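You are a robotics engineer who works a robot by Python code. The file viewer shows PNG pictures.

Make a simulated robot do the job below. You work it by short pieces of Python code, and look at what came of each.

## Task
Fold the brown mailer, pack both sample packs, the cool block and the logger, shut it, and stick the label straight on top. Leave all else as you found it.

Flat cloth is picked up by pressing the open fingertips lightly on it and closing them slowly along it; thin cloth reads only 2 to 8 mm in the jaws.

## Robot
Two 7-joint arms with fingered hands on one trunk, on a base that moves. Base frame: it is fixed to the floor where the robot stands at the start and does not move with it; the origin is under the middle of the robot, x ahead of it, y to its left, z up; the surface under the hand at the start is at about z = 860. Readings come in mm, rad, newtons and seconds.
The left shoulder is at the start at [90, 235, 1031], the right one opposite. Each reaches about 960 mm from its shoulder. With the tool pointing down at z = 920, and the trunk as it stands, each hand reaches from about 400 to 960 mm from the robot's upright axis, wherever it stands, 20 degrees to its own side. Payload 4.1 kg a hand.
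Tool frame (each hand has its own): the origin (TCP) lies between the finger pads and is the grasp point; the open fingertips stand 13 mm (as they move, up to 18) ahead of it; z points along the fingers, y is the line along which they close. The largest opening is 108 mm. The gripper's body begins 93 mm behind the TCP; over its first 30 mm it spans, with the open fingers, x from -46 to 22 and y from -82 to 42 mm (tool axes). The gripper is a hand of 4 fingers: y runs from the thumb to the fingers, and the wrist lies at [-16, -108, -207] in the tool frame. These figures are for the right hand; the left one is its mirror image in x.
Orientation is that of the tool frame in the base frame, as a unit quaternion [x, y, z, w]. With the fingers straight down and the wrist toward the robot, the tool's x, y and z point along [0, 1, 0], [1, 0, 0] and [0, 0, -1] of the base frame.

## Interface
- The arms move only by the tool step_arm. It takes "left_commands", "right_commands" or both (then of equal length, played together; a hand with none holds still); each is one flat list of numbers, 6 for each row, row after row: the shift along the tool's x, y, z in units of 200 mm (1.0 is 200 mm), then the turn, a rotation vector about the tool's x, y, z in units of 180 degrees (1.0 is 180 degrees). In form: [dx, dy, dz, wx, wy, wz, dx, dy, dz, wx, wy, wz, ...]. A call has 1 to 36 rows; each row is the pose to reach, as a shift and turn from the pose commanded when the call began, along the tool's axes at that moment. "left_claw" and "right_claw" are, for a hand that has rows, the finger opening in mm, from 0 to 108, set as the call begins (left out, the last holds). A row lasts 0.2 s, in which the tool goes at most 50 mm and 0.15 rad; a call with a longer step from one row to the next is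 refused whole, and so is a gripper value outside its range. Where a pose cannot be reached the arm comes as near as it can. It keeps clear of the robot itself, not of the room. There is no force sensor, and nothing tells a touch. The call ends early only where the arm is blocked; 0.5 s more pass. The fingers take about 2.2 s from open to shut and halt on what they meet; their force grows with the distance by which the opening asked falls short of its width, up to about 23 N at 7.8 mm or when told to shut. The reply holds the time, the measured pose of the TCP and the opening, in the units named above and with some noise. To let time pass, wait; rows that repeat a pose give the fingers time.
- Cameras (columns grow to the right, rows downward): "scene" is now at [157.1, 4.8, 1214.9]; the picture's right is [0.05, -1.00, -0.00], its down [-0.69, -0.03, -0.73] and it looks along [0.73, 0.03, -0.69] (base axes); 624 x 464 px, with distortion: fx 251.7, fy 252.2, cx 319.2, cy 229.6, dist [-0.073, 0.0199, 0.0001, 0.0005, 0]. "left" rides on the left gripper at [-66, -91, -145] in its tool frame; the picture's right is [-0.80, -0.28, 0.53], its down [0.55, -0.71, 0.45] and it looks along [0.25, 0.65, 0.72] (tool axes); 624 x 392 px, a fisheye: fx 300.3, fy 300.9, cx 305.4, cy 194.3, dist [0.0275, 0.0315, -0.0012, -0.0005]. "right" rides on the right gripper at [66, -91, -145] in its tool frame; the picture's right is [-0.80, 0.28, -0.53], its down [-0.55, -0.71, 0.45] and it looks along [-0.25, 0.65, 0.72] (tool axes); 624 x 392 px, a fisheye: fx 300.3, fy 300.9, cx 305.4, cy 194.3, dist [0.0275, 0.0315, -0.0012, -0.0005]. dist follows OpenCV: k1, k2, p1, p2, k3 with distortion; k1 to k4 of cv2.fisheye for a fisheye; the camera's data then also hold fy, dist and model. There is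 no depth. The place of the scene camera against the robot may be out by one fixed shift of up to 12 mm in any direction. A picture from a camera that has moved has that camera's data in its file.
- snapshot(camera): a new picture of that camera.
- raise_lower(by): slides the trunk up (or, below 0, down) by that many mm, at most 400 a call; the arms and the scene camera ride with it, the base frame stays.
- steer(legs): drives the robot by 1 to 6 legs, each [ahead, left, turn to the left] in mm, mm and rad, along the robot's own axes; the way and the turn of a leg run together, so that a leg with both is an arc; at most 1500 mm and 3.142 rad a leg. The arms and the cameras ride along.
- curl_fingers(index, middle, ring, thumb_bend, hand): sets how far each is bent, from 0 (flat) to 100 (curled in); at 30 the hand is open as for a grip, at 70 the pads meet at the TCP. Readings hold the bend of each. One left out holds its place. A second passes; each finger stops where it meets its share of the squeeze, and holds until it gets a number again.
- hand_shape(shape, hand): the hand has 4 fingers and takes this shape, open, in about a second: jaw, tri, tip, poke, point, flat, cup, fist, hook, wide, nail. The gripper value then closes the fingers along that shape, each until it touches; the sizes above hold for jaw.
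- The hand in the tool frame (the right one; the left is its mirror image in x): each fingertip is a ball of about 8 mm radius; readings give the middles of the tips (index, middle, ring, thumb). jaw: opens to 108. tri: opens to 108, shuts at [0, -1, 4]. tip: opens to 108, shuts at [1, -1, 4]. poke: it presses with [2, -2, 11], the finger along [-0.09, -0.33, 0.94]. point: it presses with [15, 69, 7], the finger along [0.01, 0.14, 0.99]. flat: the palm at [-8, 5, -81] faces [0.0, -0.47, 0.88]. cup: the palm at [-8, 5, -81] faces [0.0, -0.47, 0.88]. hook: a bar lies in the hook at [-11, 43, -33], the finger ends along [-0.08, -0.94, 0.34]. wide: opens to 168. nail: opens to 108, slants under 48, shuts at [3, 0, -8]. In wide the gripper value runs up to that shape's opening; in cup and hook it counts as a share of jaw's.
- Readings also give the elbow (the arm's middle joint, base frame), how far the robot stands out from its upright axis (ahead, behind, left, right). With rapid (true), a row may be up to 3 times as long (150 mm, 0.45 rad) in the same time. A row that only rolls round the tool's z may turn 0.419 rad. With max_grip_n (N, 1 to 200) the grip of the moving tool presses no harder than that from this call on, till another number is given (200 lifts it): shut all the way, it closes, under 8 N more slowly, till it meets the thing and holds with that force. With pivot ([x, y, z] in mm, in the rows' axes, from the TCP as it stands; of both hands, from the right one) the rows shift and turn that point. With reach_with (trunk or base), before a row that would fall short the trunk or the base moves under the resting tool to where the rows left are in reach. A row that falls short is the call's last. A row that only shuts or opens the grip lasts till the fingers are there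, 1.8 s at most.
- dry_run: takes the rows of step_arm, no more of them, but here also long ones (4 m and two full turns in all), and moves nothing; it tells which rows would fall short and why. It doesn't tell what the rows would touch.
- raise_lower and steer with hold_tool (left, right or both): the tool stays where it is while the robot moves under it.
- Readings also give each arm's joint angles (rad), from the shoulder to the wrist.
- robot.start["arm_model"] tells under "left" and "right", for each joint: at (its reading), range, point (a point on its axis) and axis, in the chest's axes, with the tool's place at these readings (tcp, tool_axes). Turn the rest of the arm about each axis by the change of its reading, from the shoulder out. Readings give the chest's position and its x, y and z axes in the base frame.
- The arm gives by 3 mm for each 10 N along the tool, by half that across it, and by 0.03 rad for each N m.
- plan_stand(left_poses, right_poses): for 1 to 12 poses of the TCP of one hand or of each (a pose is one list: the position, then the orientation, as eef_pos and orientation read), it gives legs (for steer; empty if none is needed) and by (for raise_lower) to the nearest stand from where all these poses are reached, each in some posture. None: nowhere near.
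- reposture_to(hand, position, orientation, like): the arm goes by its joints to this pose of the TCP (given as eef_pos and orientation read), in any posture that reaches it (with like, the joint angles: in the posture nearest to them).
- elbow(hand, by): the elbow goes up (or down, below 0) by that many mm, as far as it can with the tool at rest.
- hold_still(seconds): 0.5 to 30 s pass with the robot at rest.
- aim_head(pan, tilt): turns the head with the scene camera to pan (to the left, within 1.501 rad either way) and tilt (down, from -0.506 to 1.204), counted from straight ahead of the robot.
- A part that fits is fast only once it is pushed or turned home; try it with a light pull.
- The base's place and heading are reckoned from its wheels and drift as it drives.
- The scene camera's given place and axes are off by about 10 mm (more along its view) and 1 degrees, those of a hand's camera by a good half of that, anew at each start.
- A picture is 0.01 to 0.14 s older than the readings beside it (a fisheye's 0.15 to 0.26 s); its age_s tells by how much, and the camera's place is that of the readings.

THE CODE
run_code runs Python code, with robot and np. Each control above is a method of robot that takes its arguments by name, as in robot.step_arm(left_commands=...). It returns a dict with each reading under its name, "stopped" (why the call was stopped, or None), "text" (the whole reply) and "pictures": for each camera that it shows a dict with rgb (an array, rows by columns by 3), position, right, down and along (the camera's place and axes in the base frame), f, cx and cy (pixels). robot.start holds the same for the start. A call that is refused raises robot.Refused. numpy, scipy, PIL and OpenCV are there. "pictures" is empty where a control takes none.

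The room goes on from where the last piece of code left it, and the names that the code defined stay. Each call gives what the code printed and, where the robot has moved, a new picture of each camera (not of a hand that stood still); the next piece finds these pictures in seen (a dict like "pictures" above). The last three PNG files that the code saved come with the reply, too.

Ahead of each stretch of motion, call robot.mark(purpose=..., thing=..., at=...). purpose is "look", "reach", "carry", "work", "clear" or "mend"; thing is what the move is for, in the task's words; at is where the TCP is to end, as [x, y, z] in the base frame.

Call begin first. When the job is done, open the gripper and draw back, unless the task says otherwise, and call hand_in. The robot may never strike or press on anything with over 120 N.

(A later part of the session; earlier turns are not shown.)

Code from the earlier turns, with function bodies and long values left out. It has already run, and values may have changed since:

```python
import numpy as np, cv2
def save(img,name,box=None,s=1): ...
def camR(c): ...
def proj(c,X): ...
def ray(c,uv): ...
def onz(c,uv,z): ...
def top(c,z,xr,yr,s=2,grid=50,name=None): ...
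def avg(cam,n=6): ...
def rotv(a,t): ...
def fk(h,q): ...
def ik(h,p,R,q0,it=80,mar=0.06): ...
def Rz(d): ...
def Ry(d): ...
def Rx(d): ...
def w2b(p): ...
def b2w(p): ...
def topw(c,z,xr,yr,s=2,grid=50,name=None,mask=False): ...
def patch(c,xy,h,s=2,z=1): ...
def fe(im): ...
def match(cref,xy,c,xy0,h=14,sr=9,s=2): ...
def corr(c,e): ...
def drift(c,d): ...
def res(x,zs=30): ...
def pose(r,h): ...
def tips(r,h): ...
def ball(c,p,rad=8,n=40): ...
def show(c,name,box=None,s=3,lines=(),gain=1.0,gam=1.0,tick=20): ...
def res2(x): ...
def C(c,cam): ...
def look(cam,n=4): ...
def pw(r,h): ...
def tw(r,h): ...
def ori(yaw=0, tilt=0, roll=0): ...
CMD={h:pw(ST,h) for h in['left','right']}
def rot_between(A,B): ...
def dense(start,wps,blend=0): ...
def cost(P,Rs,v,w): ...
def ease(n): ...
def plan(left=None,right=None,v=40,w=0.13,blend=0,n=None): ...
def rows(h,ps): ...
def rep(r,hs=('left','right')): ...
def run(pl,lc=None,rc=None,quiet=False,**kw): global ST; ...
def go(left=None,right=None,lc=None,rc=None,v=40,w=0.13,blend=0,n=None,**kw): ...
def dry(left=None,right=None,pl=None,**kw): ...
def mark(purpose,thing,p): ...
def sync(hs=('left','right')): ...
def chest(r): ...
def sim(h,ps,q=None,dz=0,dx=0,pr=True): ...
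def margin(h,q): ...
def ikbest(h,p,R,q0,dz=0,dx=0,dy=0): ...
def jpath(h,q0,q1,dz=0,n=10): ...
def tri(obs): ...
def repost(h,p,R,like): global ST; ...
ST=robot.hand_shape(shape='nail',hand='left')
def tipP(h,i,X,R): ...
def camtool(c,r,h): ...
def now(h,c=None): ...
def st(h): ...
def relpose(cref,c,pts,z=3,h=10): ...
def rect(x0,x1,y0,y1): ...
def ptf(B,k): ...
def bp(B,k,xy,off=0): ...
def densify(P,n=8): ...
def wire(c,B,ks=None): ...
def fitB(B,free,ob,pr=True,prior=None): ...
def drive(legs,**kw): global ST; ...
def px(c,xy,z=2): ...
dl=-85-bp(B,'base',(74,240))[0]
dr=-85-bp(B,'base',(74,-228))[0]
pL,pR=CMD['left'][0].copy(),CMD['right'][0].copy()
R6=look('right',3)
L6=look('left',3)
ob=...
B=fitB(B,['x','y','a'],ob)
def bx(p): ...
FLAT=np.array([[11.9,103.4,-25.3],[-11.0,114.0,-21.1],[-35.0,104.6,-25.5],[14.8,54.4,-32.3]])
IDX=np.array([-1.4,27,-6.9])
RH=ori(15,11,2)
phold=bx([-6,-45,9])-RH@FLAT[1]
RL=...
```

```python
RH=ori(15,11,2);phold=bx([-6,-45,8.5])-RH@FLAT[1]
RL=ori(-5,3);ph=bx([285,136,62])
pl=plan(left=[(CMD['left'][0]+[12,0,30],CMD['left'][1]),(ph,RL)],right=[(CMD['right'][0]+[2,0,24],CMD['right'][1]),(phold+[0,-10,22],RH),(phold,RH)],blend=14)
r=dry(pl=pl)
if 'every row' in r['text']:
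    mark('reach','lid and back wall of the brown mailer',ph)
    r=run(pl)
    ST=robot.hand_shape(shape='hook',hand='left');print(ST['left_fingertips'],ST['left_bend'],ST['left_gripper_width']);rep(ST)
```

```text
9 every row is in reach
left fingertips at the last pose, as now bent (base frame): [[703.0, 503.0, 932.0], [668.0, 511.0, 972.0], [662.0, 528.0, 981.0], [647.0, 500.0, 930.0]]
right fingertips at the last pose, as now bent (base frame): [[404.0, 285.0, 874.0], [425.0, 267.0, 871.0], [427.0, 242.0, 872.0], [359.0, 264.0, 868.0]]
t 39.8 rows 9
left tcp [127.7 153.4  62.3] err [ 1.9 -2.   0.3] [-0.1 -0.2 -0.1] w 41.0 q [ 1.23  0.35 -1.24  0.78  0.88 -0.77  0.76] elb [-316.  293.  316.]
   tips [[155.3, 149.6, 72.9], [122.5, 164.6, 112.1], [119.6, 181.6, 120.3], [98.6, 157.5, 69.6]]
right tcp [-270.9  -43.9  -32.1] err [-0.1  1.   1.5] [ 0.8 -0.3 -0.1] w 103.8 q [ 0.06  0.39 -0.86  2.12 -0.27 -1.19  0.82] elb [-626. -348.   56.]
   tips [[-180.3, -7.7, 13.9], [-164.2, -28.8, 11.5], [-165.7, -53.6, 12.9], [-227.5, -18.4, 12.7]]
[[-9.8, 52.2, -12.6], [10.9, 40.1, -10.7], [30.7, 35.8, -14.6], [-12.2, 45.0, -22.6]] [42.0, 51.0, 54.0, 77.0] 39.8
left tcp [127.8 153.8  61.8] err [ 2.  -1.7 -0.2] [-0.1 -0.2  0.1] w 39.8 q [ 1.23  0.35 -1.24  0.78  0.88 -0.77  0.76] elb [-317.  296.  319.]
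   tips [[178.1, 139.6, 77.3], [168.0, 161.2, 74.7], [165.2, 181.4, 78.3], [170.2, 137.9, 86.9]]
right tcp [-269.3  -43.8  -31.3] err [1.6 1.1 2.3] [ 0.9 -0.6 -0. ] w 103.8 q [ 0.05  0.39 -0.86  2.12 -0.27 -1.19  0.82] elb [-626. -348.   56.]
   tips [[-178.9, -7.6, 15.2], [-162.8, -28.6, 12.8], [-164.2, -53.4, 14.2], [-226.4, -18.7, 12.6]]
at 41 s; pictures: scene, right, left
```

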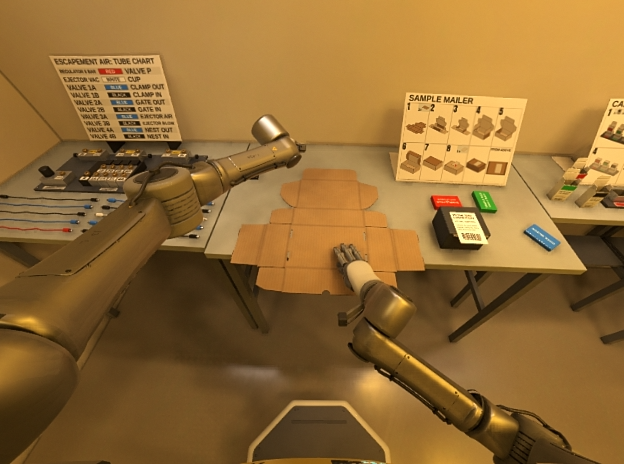

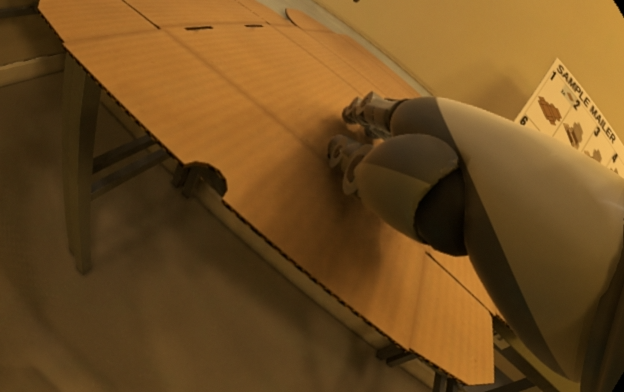

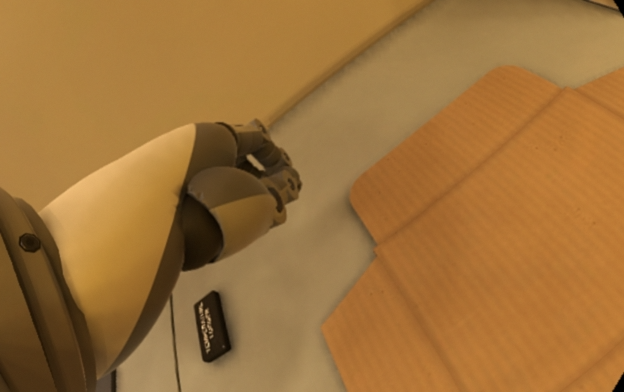

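```python
ST=robot.curl_fingers(thumb_bend=30,hand='left');print(ST['left_fingertips'],ST['left_bend']);print(ST['right_fingertips'])
RH2=ori(15,26,2);pw_=bx([-7,-45,19])-RH2@FLAT[1];print(FLAT@RH2.T+pw_)
pl=plan(right=[(pw_,RH2)],w=0.07)
r=dry(pl=pl)
if 'every row' in r['text']:
    mark('work','base of the brown mailer',pw_)
    r=run(pl);print(ST['right_fingertips'])
    R6=look('right',3);L6=look('left',3);S6=look('scene',4)
    show(R6,'a.png',None,2,wire(R6,B),gam=0.8);show(L6,'b.png',None,2,wire(L6,B),gam=0.8);show(S6,'c.png',(200,110,450,320),5,wire(S6,B),gam=0.8)
```

```text
[[-9.3, 38.8, -15.8], [10.9, 40.1, -10.7], [30.9, 32.7, -17.2], [7.5, -61.8, 2.2]] [55.0, 52.0, 58.0, 31.0]
[[13.1, 104.1, -25.2], [-11.5, 114.3, -20.7], [-35.0, 106.3, -26.0], [14.3, 54.0, -31.7]]
[[-181.75   -9.38   18.84]
 [-164.55  -28.31   19.  ]
 [-167.97  -54.22   18.08]
 [-227.98  -19.02    3.74]]
5 every row is in reach
right fingertips at the last pose, as now bent (base frame): [[402.0, 284.0, 881.0], [424.0, 267.0, 879.0], [425.0, 242.0, 880.0], [360.0, 265.0, 864.0]]
t 45.7 rows 5
right tcp [-257.1  -41.8  -46.6] err [ 0.7 -0.6  3. ] [ 0.4 -0.2  0.2] w 103.8 q [-0.08  0.36 -0.82  1.96 -0.61 -0.78  0.96] elb [-680. -338.   53.]
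   tips [[-181.0, -8.9, 22.5], [-163.4, -30.0, 23.9], [-166.2, -54.7, 22.4], [-226.1, -18.2, 10.7]]
[[13.1, 104.1, -25.2], [-12.0, 115.1, -22.3], [-35.0, 106.3, -26.0], [16.2, 57.7, -34.8]]
at 46 s; pictures: scene, right, left, a.png, b.png, c.png
```

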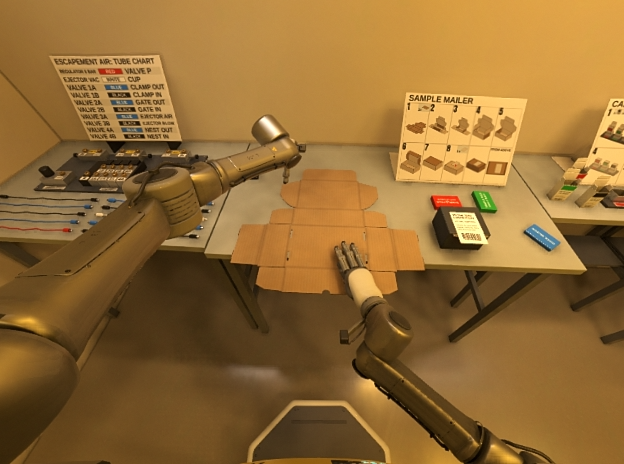

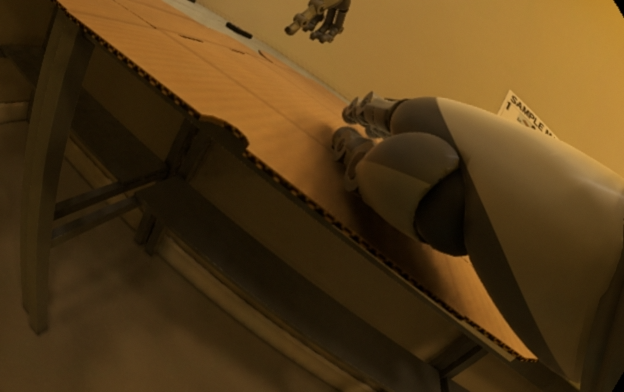

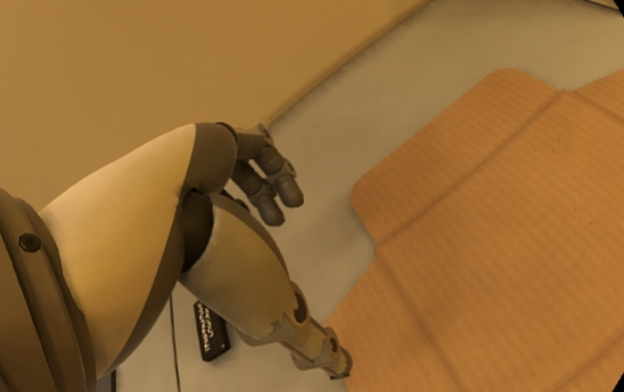

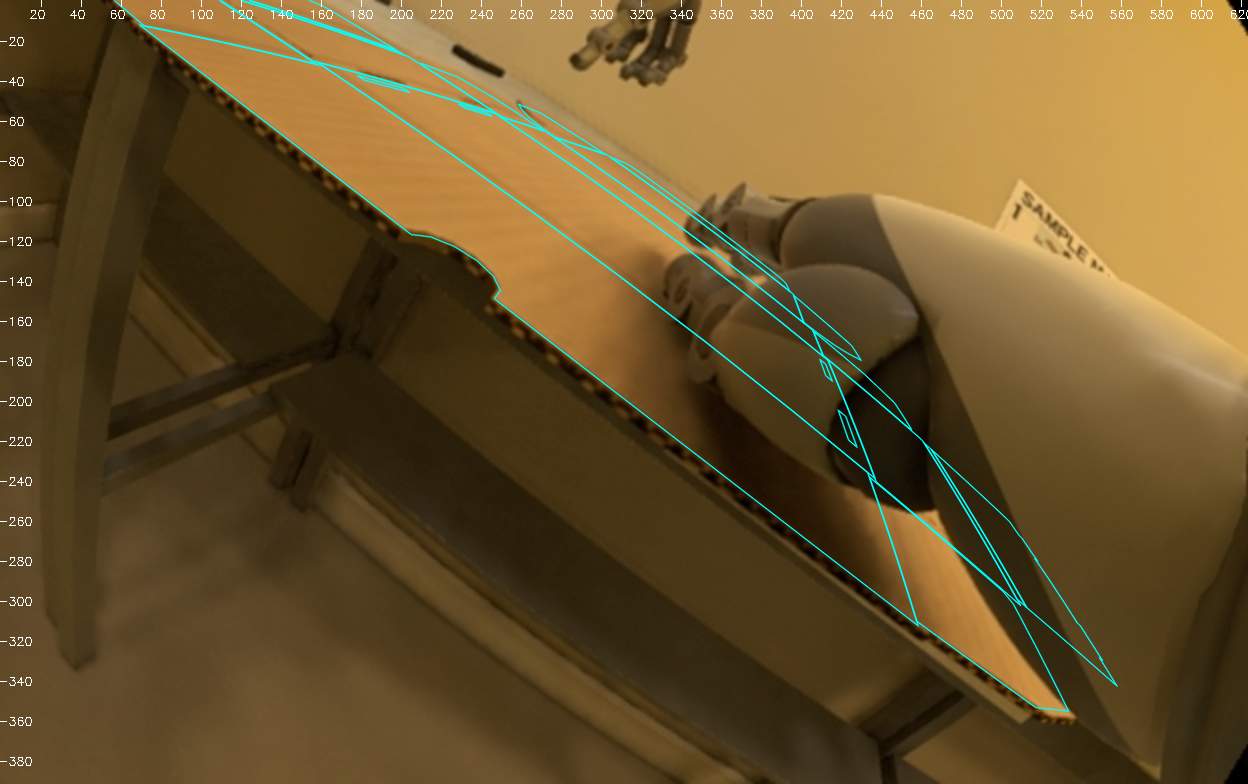

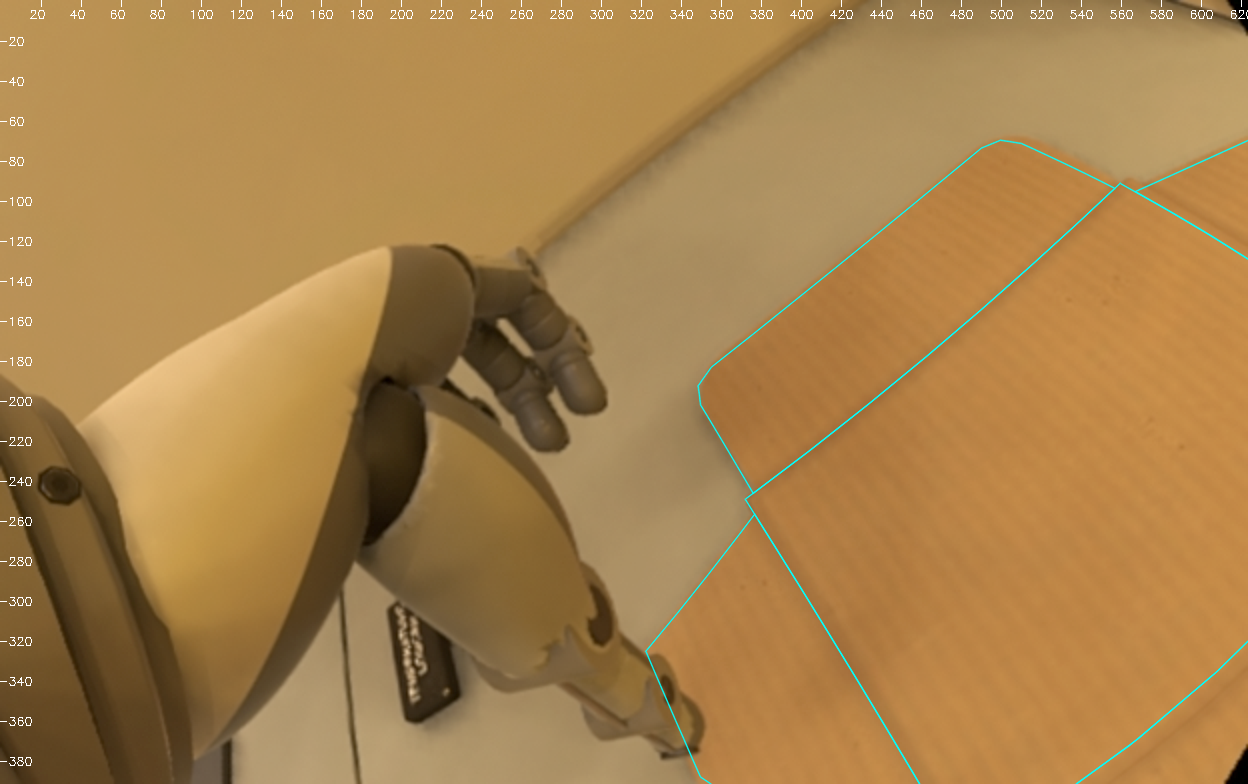

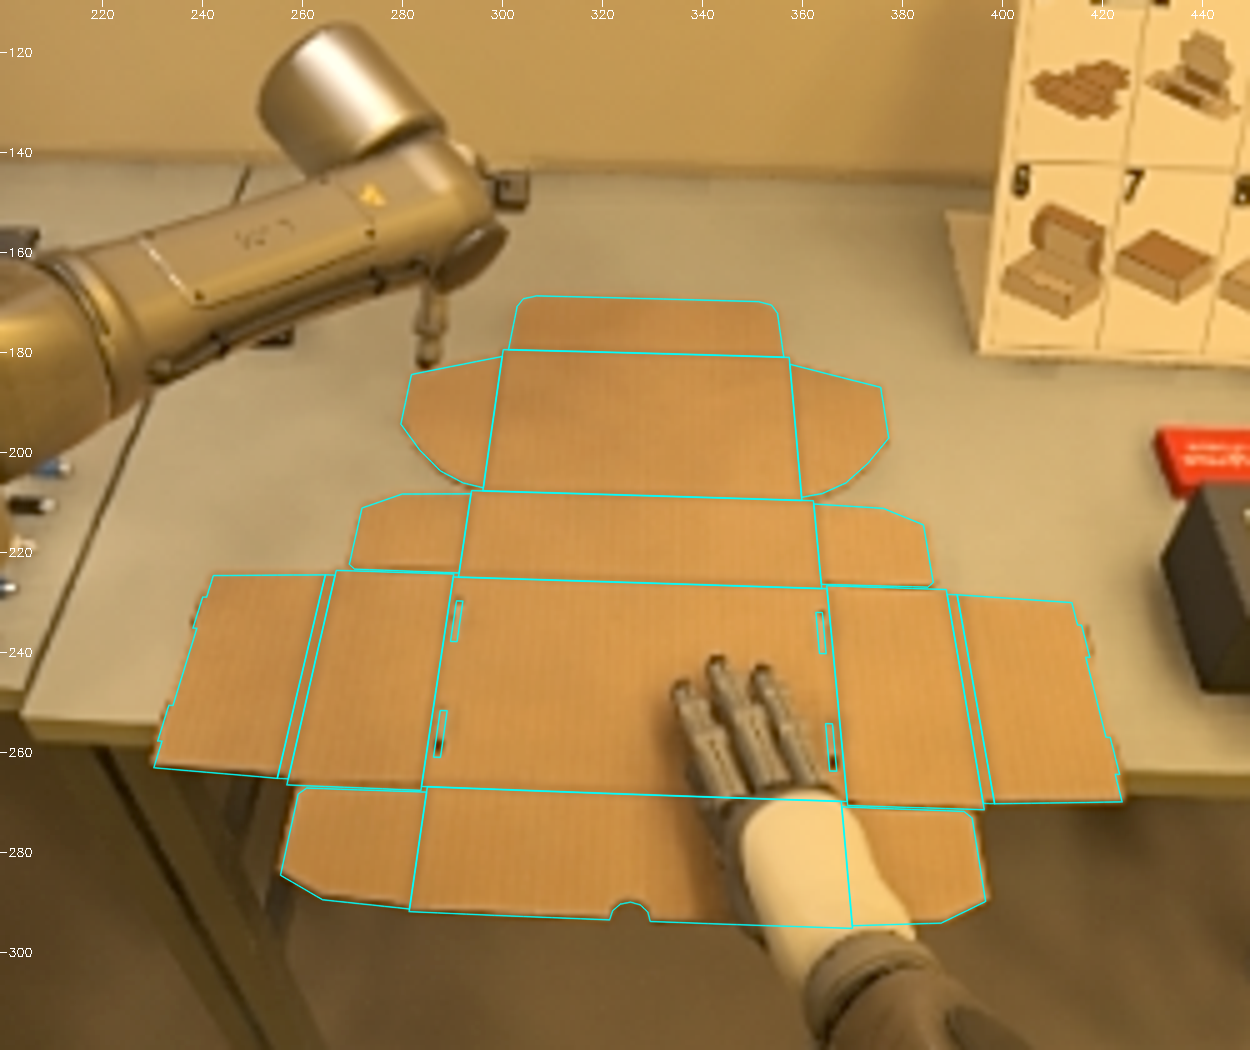

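```python
RH3=ori(15,32,2)
pa=bx([-92,-35,9])-RH2@FLAT[3];pb=bx([-91,-35,-6])-RH3@FLAT[3];print(FLAT@RH3.T+pb)
pl=plan(right=[(pa,RH2),(pb,RH3)],v=10,w=0.06,blend=4)
r=dry(pl=pl)
if 'every row' in r['text']:
    mark('work','base of the brown mailer',pb)
    r=run(pl);print(ST['right_fingertips'])
    R6=look('right',3);L6=look('left',3);S6=look('scene',4)
    show(R6,'a.png',None,2,wire(R6,B),gam=0.8);show(L6,'b.png',None,2,wire(L6,B),gam=0.8);show(S6,'c.png',(200,110,450,320),5,wire(S6,B),gam=0.8)
```

```text
[[-204.18   -9.93   13.95]
 [-187.05  -28.88   15.33]
 [-190.33  -54.75   13.36]
 [-248.64  -19.1    -6.  ]]
5 every row is in reach
right fingertips at the last pose, as now bent (base frame): [[380.0, 280.0, 876.0], [402.0, 262.0, 878.0], [403.0, 237.0, 876.0], [339.0, 263.0, 860.0]]
t 47.2 rows 5
right tcp [-270.4  -42.6  -60. ] err [ 2.5 -2.9  2.6] [ 0.5 -0.1 -0. ] w 103.8 q [-0.19  0.32 -0.75  1.87 -0.86 -0.57  1.11] elb [-725. -323.   50.]
   tips [[-201.5, -12.2, 17.4], [-183.4, -33.2, 18.8], [-186.9, -58.1, 17.4], [-245.2, -20.9, 0.8]]
[[13.1, 104.1, -25.2], [-12.0, 115.2, -21.0], [-35.0, 106.3, -26.0], [16.2, 57.7, -34.8]]
at 47 s; pictures: scene, right, a.png, b.png, c.png
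```

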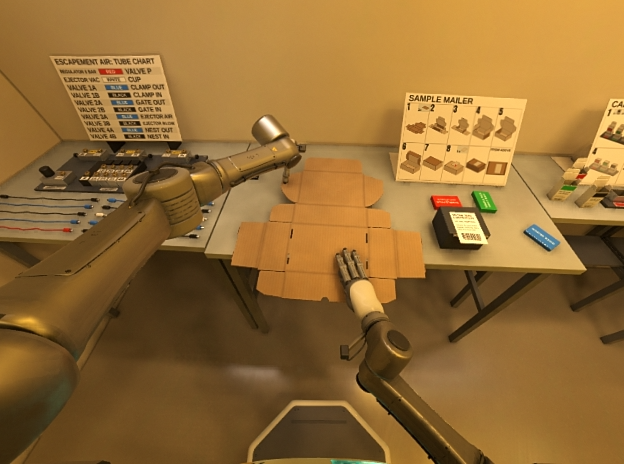

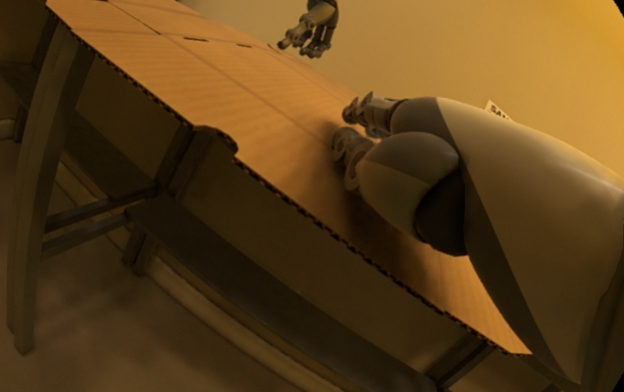

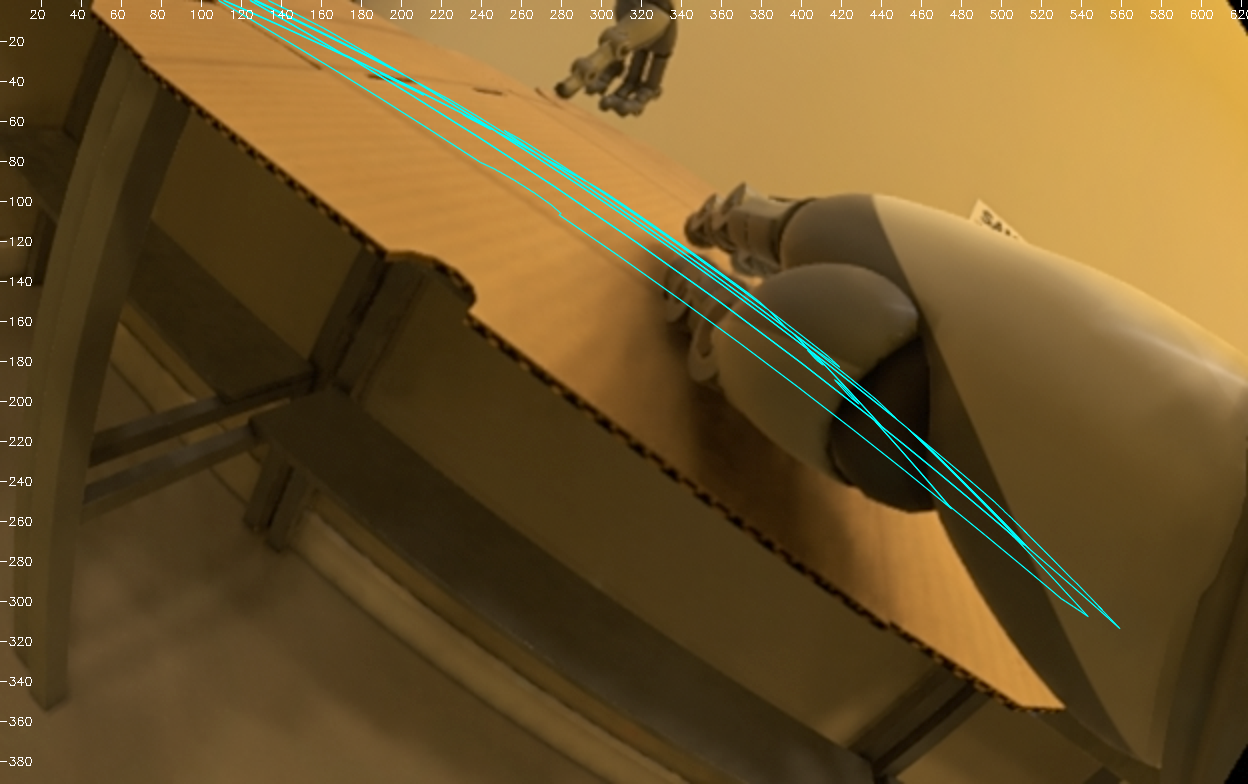

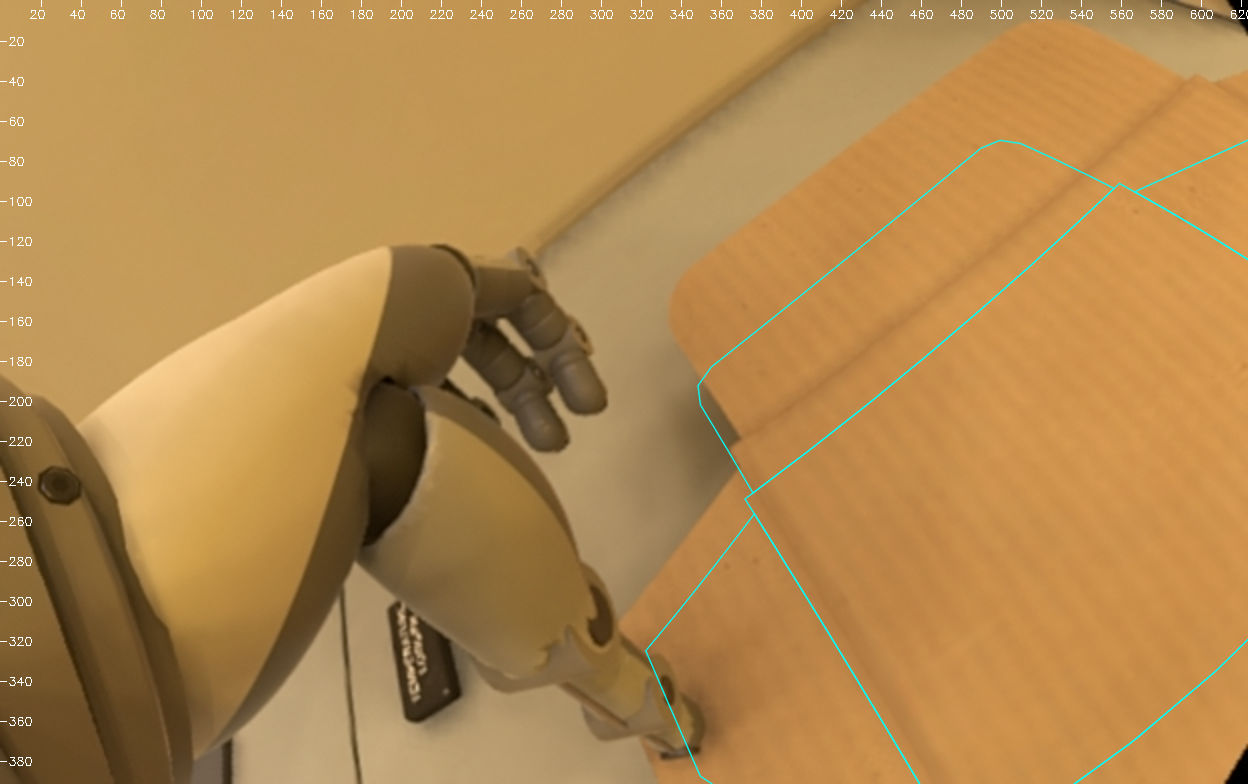

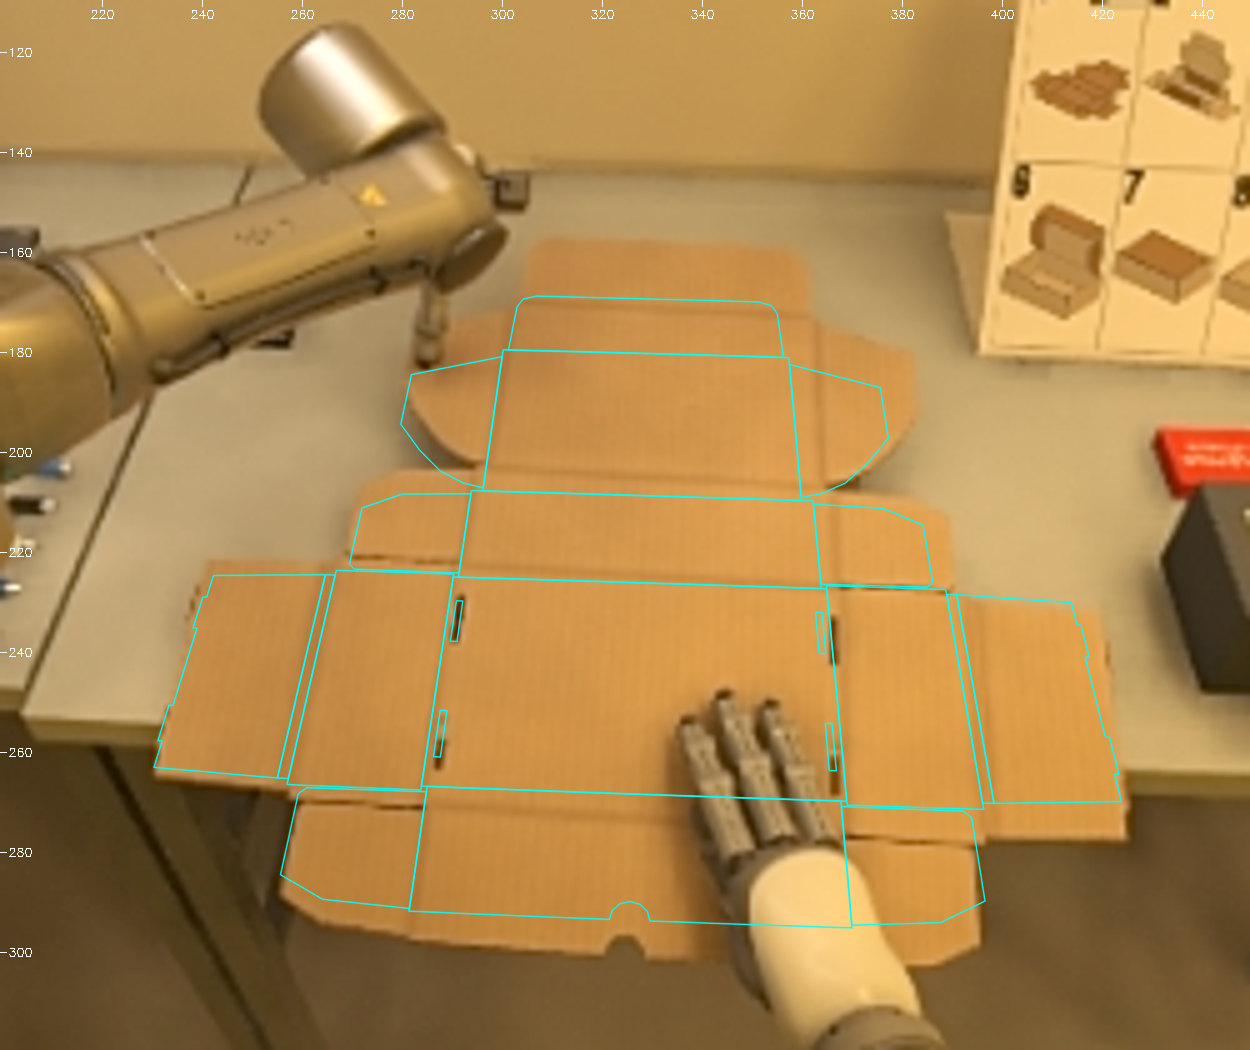

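```python
def sp(x,y,box,s): return (x/s+box[0]-0.5,y/s+box[1]-0.5)
bxx=(200,110)
ob=[(S6,'Ir',(-72,-271.8),sp(1127,838,bxx,5)),(S6,'Il',(-72,271.8),sp(155,775,bxx,5)),(S6,'Il',(72,271.8),sp(207,560,bxx,5)),(S6,'F',(-142,0),sp(625,936,bxx,5)),(S6,'EFr',(-135,-186),sp(980,943,bxx,5)),(S6,'EFl',(-135,186),sp(281,897,bxx,5)),
(S6,'base',(41.5,111.7),sp(459,615,bxx,5)),(S6,'base',(41.5,-111.7),sp(833,640,bxx,5)),(S6,'base',(-41.5,111.7),sp(440,745,bxx,5)),(S6,'L',(303,-107),sp(815,318,bxx,5)),(S6,'Wr',(272,-172),sp(912,352,bxx,5)),(S6,'EBr',(135,-186),sp(950,512,bxx,5)),(S6,'EBl',(135,186),sp(362,488,bxx,5)),
(L6,'L',(303,107),(366,222)),(L6,'L',(303,-107),(598,37)),(L6,'Wl',(272,172),(309,313)),(L6,'T',(366,97),(337,146)),(L6,'T',(366,-97),(528,9)),
(R6,'F',(-152.5,10.5),(193,126)),(R6,'F',(-152.5,-10.5),(234,156)),(R6,'F',(-152.5,114.7),(71,30)),(R6,'base',(-41.5,111.7),(196,38.5)),(R6,'base',(41.5,111.7),(244,45))]
B.update(pitch=-10,z=10)
B=fitB(B,['x','y','a','z','pitch','F','B','L'],ob)
print('wing edge',bp(B,'Wl',[(295,107),(288.6,125),(281,146),(272,172)]));rep(ST,['left'])
print('table edge line under base',bp(B,'base',[(-45,100),(-45,-100),(-35,100),(-35,-100)]))
show(L6,'b.png',None,2,wire(L6,B),gam=0.8);show(R6,'a.png',(220,0,400,100),7,wire(R6,B,['Wl','T','L']),gam=0.7);
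```

```text
{'x': -173.0, 'y': 13.5, 'a': -1.7, 'z': 11.1, 'pitch': -12.1, 'F': -1.8, 'B': -6.2, 'L': 2.5} res [ 0.2  1.4  0.2  0.3  0.9 -0.7 -0.1  0.8 -0.6  1.7  0.4  0.5  0.1  0.4  0.4  0.1  0.2  0.4  1.2 -0.2  0.9  0.7  0.2  1.4  0.7 -0.7  2.6 -1.2  0.1  0.8 -3.8  4.9 -0.2
  1.4 -4.9 -0.7  1.  -0.  -2.2 -1.2  0.3  0.9  1.1  0.   2.5  0.8]
wing edge [[121.43 111.63  55.93]
 [115.65 129.81  54.99]
 [108.77 151.03  53.88]
 [100.66 177.28  52.56]]
left tcp [126.  155.4  62.5] err [ 0.3 -0.   0.5] [-0.1 -0.2 -0.1] w 88.4 q [ 1.23  0.35 -1.24  0.78  0.87 -0.77  0.76] elb [-313.  298.  316.]
   tips [[162.9, 142.8, 80.4], [166.3, 162.8, 75.4], [160.3, 183.4, 81.4], [65.3, 168.3, 56.9]]
table edge line under base [[-213.96  114.79    1.65]
 [-220.02  -85.12    1.65]
 [-204.19  114.49    3.75]
 [-210.25  -85.42    3.75]]
at 47 s; pictures: b.png, a.png
```

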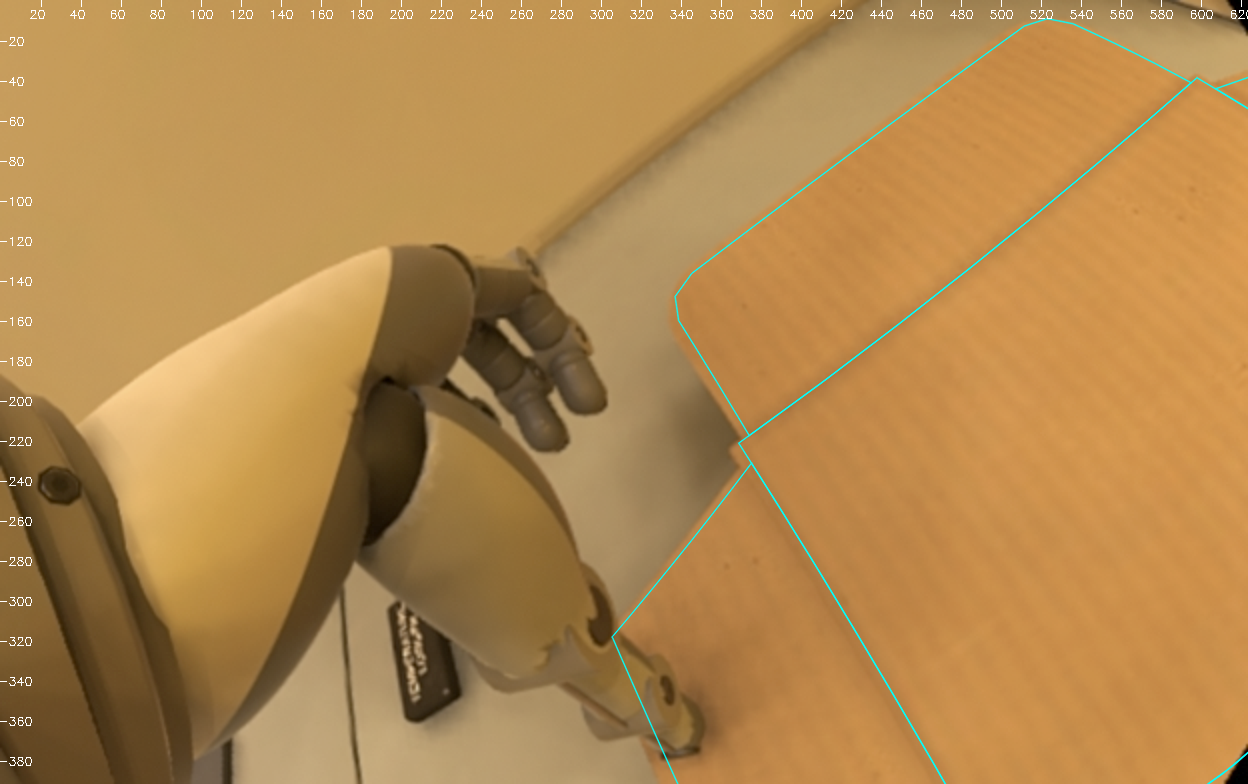

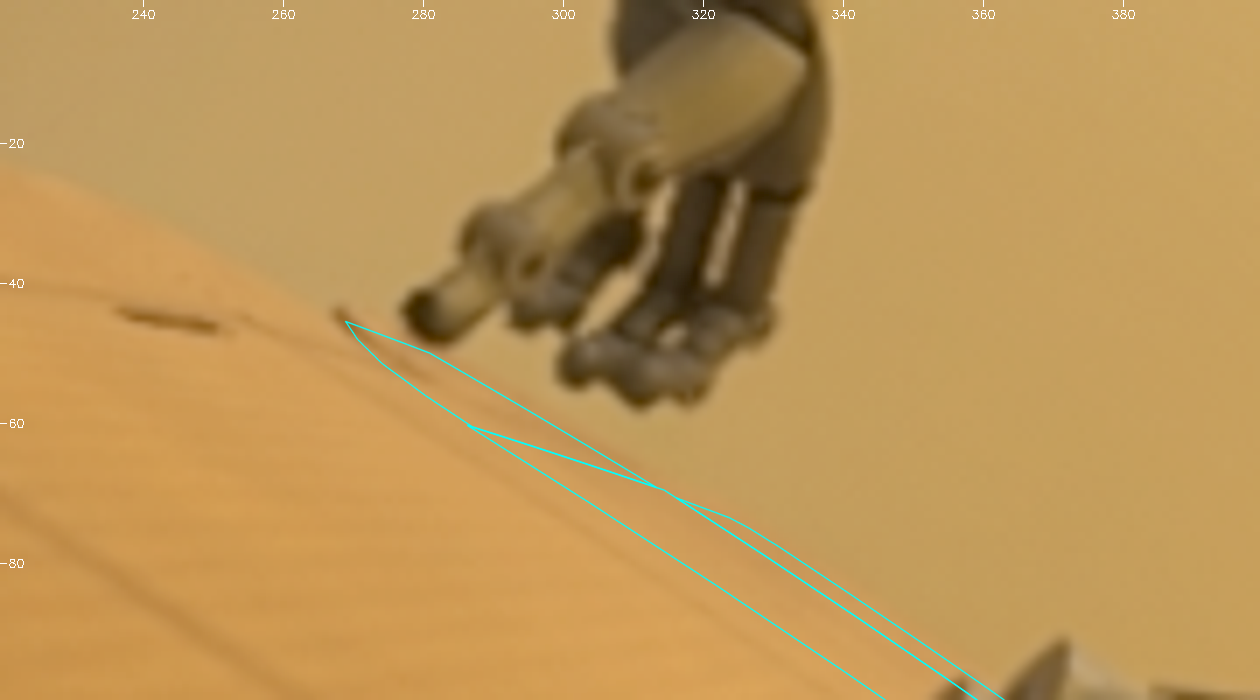

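```python
HK=np.array(ST['left_fingertips']);print(HK)
R1=ori(-27,0);R0_=ori(-27,2)
w=[(np.array([146,140,78])-R0_@HK[0],R0_),(np.array([138,138,38])-R1@HK[0],R1),(np.array([98,138,38])-R1@HK[0],R1),(np.array([95,138,52])-R1@HK[0],R1)]
for p,R in w: print((HK@R.T+p).round().tolist())
pl=plan(left=w,v=22,blend=8)
r=dry(pl=pl)
```

```text
[[ -9.3  38.8 -15.8]
 [ 10.9  40.1 -10.7]
 [ 30.9  32.7 -17.2]
 [  7.5 -61.8   2.2]]
[[146.0, 140.0, 78.0], [156.0, 157.0, 73.0], [159.0, 179.0, 79.0], [65.0, 200.0, 57.0]]
[[138.0, 138.0, 38.0], [148.0, 155.0, 33.0], [151.0, 177.0, 39.0], [56.0, 199.0, 20.0]]
[[98.0, 138.0, 38.0], [108.0, 155.0, 33.0], [111.0, 177.0, 39.0], [16.0, 199.0, 20.0]]
[[95.0, 138.0, 52.0], [105.0, 155.0, 47.0], [108.0, 177.0, 53.0], [13.0, 199.0, 34.0]]
9 every row is in reach
left fingertips at the last pose, as now bent (base frame): [[649.0, 479.0, 913.0], [655.0, 498.0, 908.0], [654.0, 519.0, 914.0], [557.0, 523.0, 894.0]]
at 47 s; pictures: scene
```

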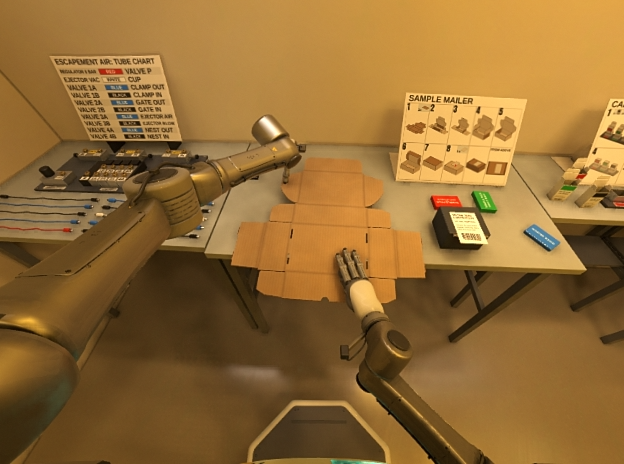

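```python
mark('reach','lid of the brown mailer',w[-1][0])
r=run(pl)
R6=look('right',3);L6=look('left',3);S6=look('scene',4)
show(R6,'a.png',(220,0,400,100),7,[],gam=0.7);show(L6,'b.png',None,2,wire(L6,B),gam=0.8);
```

```text
t 49.4 rows 9
left tcp [ 64.3 162.4  36.1] err [-0.4 -1.5 -0.1] [-0.4 -0.2 -0.1] w 88.8 q [ 1.15  0.54 -1.25  1.1   1.1  -0.73  0.38] elb [-333.  371.  311.]
   tips [[96.3, 136.4, 52.1], [104.9, 153.9, 47.0], [107.4, 175.1, 53.4], [12.7, 197.3, 33.5]]
at 49 s; pictures: scene, left, a.png, b.png
```

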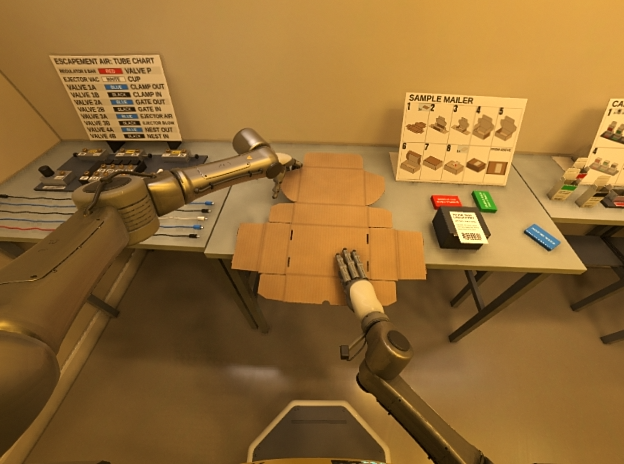

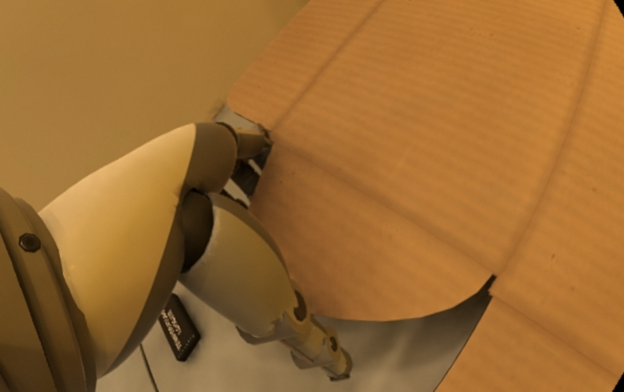

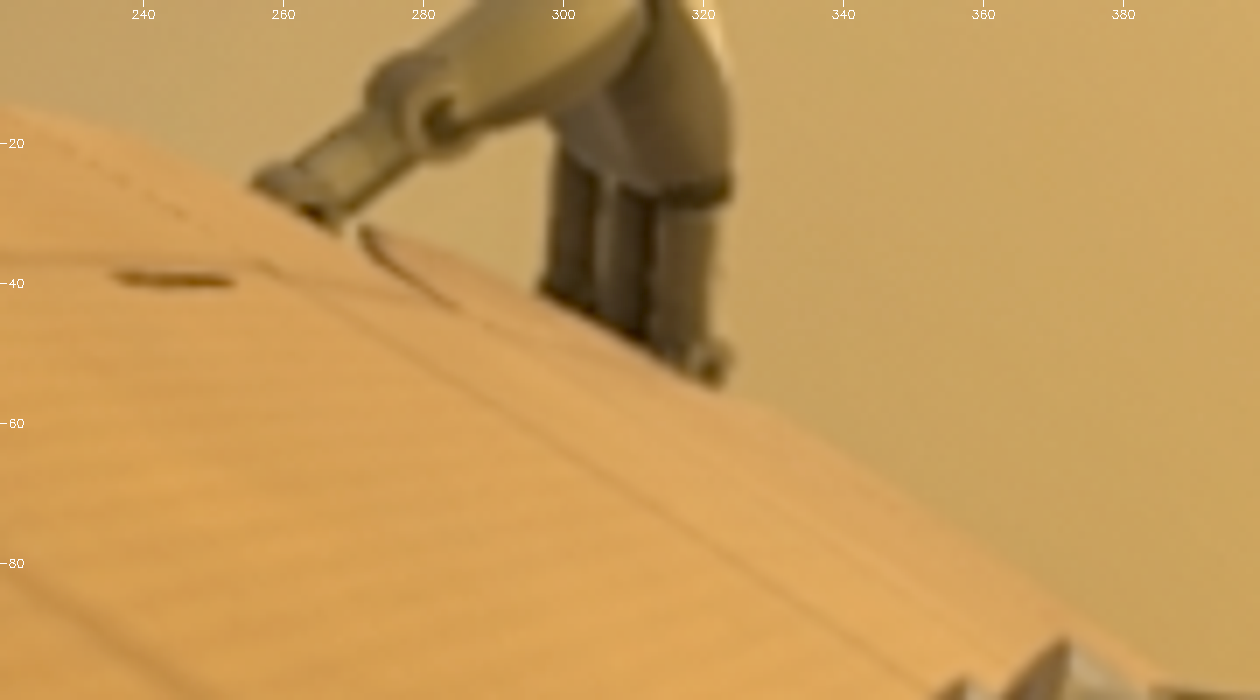

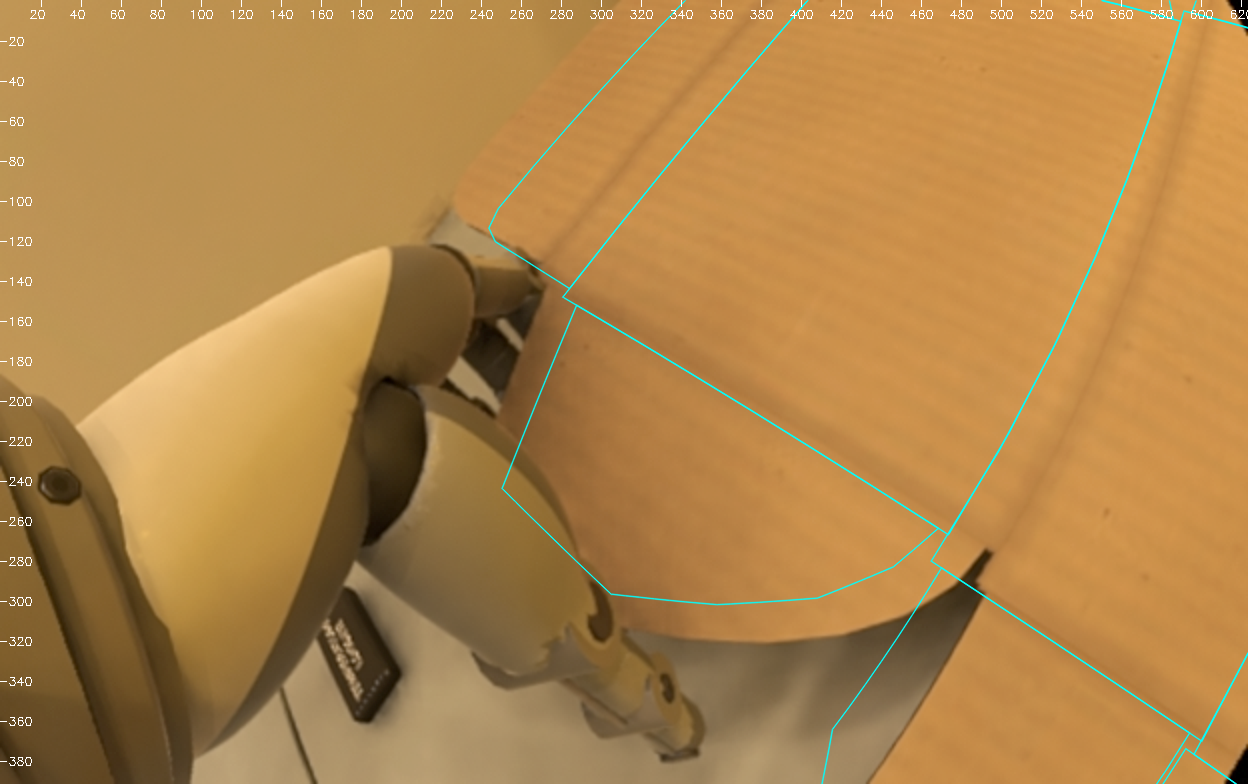

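```python
ob=[(L6,'L',(303,107),(268,133)),(L6,'L',(154,107),(495,273)),(L6,'B',(154,114.7),(488,289)),(L6,'T',(366,97),(227,95)),
(R6,'F',(-152.5,10.5),(191,134)),(R6,'base',(41.5,111.7),(244,39))]
show(S6,'c.png',(200,110,450,320),5,wire(S6,B),gam=0.8)
B=fitB(B,['x','y','z','pitch','B','L'],ob[:4]+ob[5:],prior=4)
print('wing edge',bp(B,'Wl',[(295,107),(288.6,125),(281,146),(272,172)]))
RH=ori(15,5,0);phold=np.array([-148,-30,4])-RH@FLAT[1];print(FLAT@RH.T+phold)
Rm=ori(15,16,0);pm=np.array([-160,-30,36])-Rm@FLAT[1];print(FLAT@Rm.T+pm)
pl=plan(right=[(CMD['right'][0]+[0,0,14],ori(15,29,2)),(pm,Rm),(phold+[0,0,14],RH),(phold,RH)],v=25,w=0.09,blend=8)
r=dry(pl=pl)
if 'every row' in r['text']:
    mark('work','base of the brown mailer',phold)
    r=run(pl);print(ST['right_fingertips'])
    R6=look('right',3);L6=look('left',3);S6=look('scene',4)
    B.update(pitch=0,z=1.8,F=0,B=14,L=3)
    show(R6,'a.png',None,2,wire(R6,B),gam=0.8);show(L6,'b.png',None,2,wire(L6,B),gam=0.8);show(S6,'c.png',(200,110,450,320),5,wire(S6,B),gam=0.8)
```

```text
{'x': -181.9, 'y': 14.5, 'z': 9.6, 'pitch': -18.1, 'B': -4.5, 'L': -1.6} res [ 0.4 -0.2  0.7  0.5 -2.  -0.   0.  -0.2  1.2  0.1]
wing edge [[107.14 112.77  81.03]
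 [101.43 130.95  79.69]
 [ 94.63 152.17  78.11]
 [ 86.62 178.42  76.23]]
[[-164.48  -10.71    7.26]
 [-148.    -30.      4.  ]
 [-151.2   -55.71    7.56]
 [-212.97  -20.7     9.96]]
[[-176.89  -10.82   37.12]
 [-160.    -30.     36.  ]
 [-163.69  -55.83   37.64]
 [-225.    -20.71   30.34]]
7 every row is in reach
right fingertips at the last pose, as now bent (base frame): [[420.0, 286.0, 870.0], [441.0, 269.0, 865.0], [442.0, 244.0, 869.0], [376.0, 268.0, 873.0]]
t 51.3 rows 7
right tcp [-258.7  -49.8  -22.5] err [ 0.1 -1.5  4.5] [ 0.5 -0.6  0.1] w 103.8 q [ 0.14  0.38 -0.83  2.13 -0.14 -1.36  0.77] elb [-592. -340.   60.]
   tips [[-164.5, -11.1, 13.1], [-145.8, -31.3, 12.8], [-149.9, -57.0, 13.8], [-213.5, -23.5, 12.7]]
[[13.1, 104.1, -25.2], [-11.3, 116.8, -23.8], [-35.0, 106.3, -26.0], [13.9, 53.7, -29.9]]
at 51 s; pictures: scene, right, a.png, b.png, c.png
```

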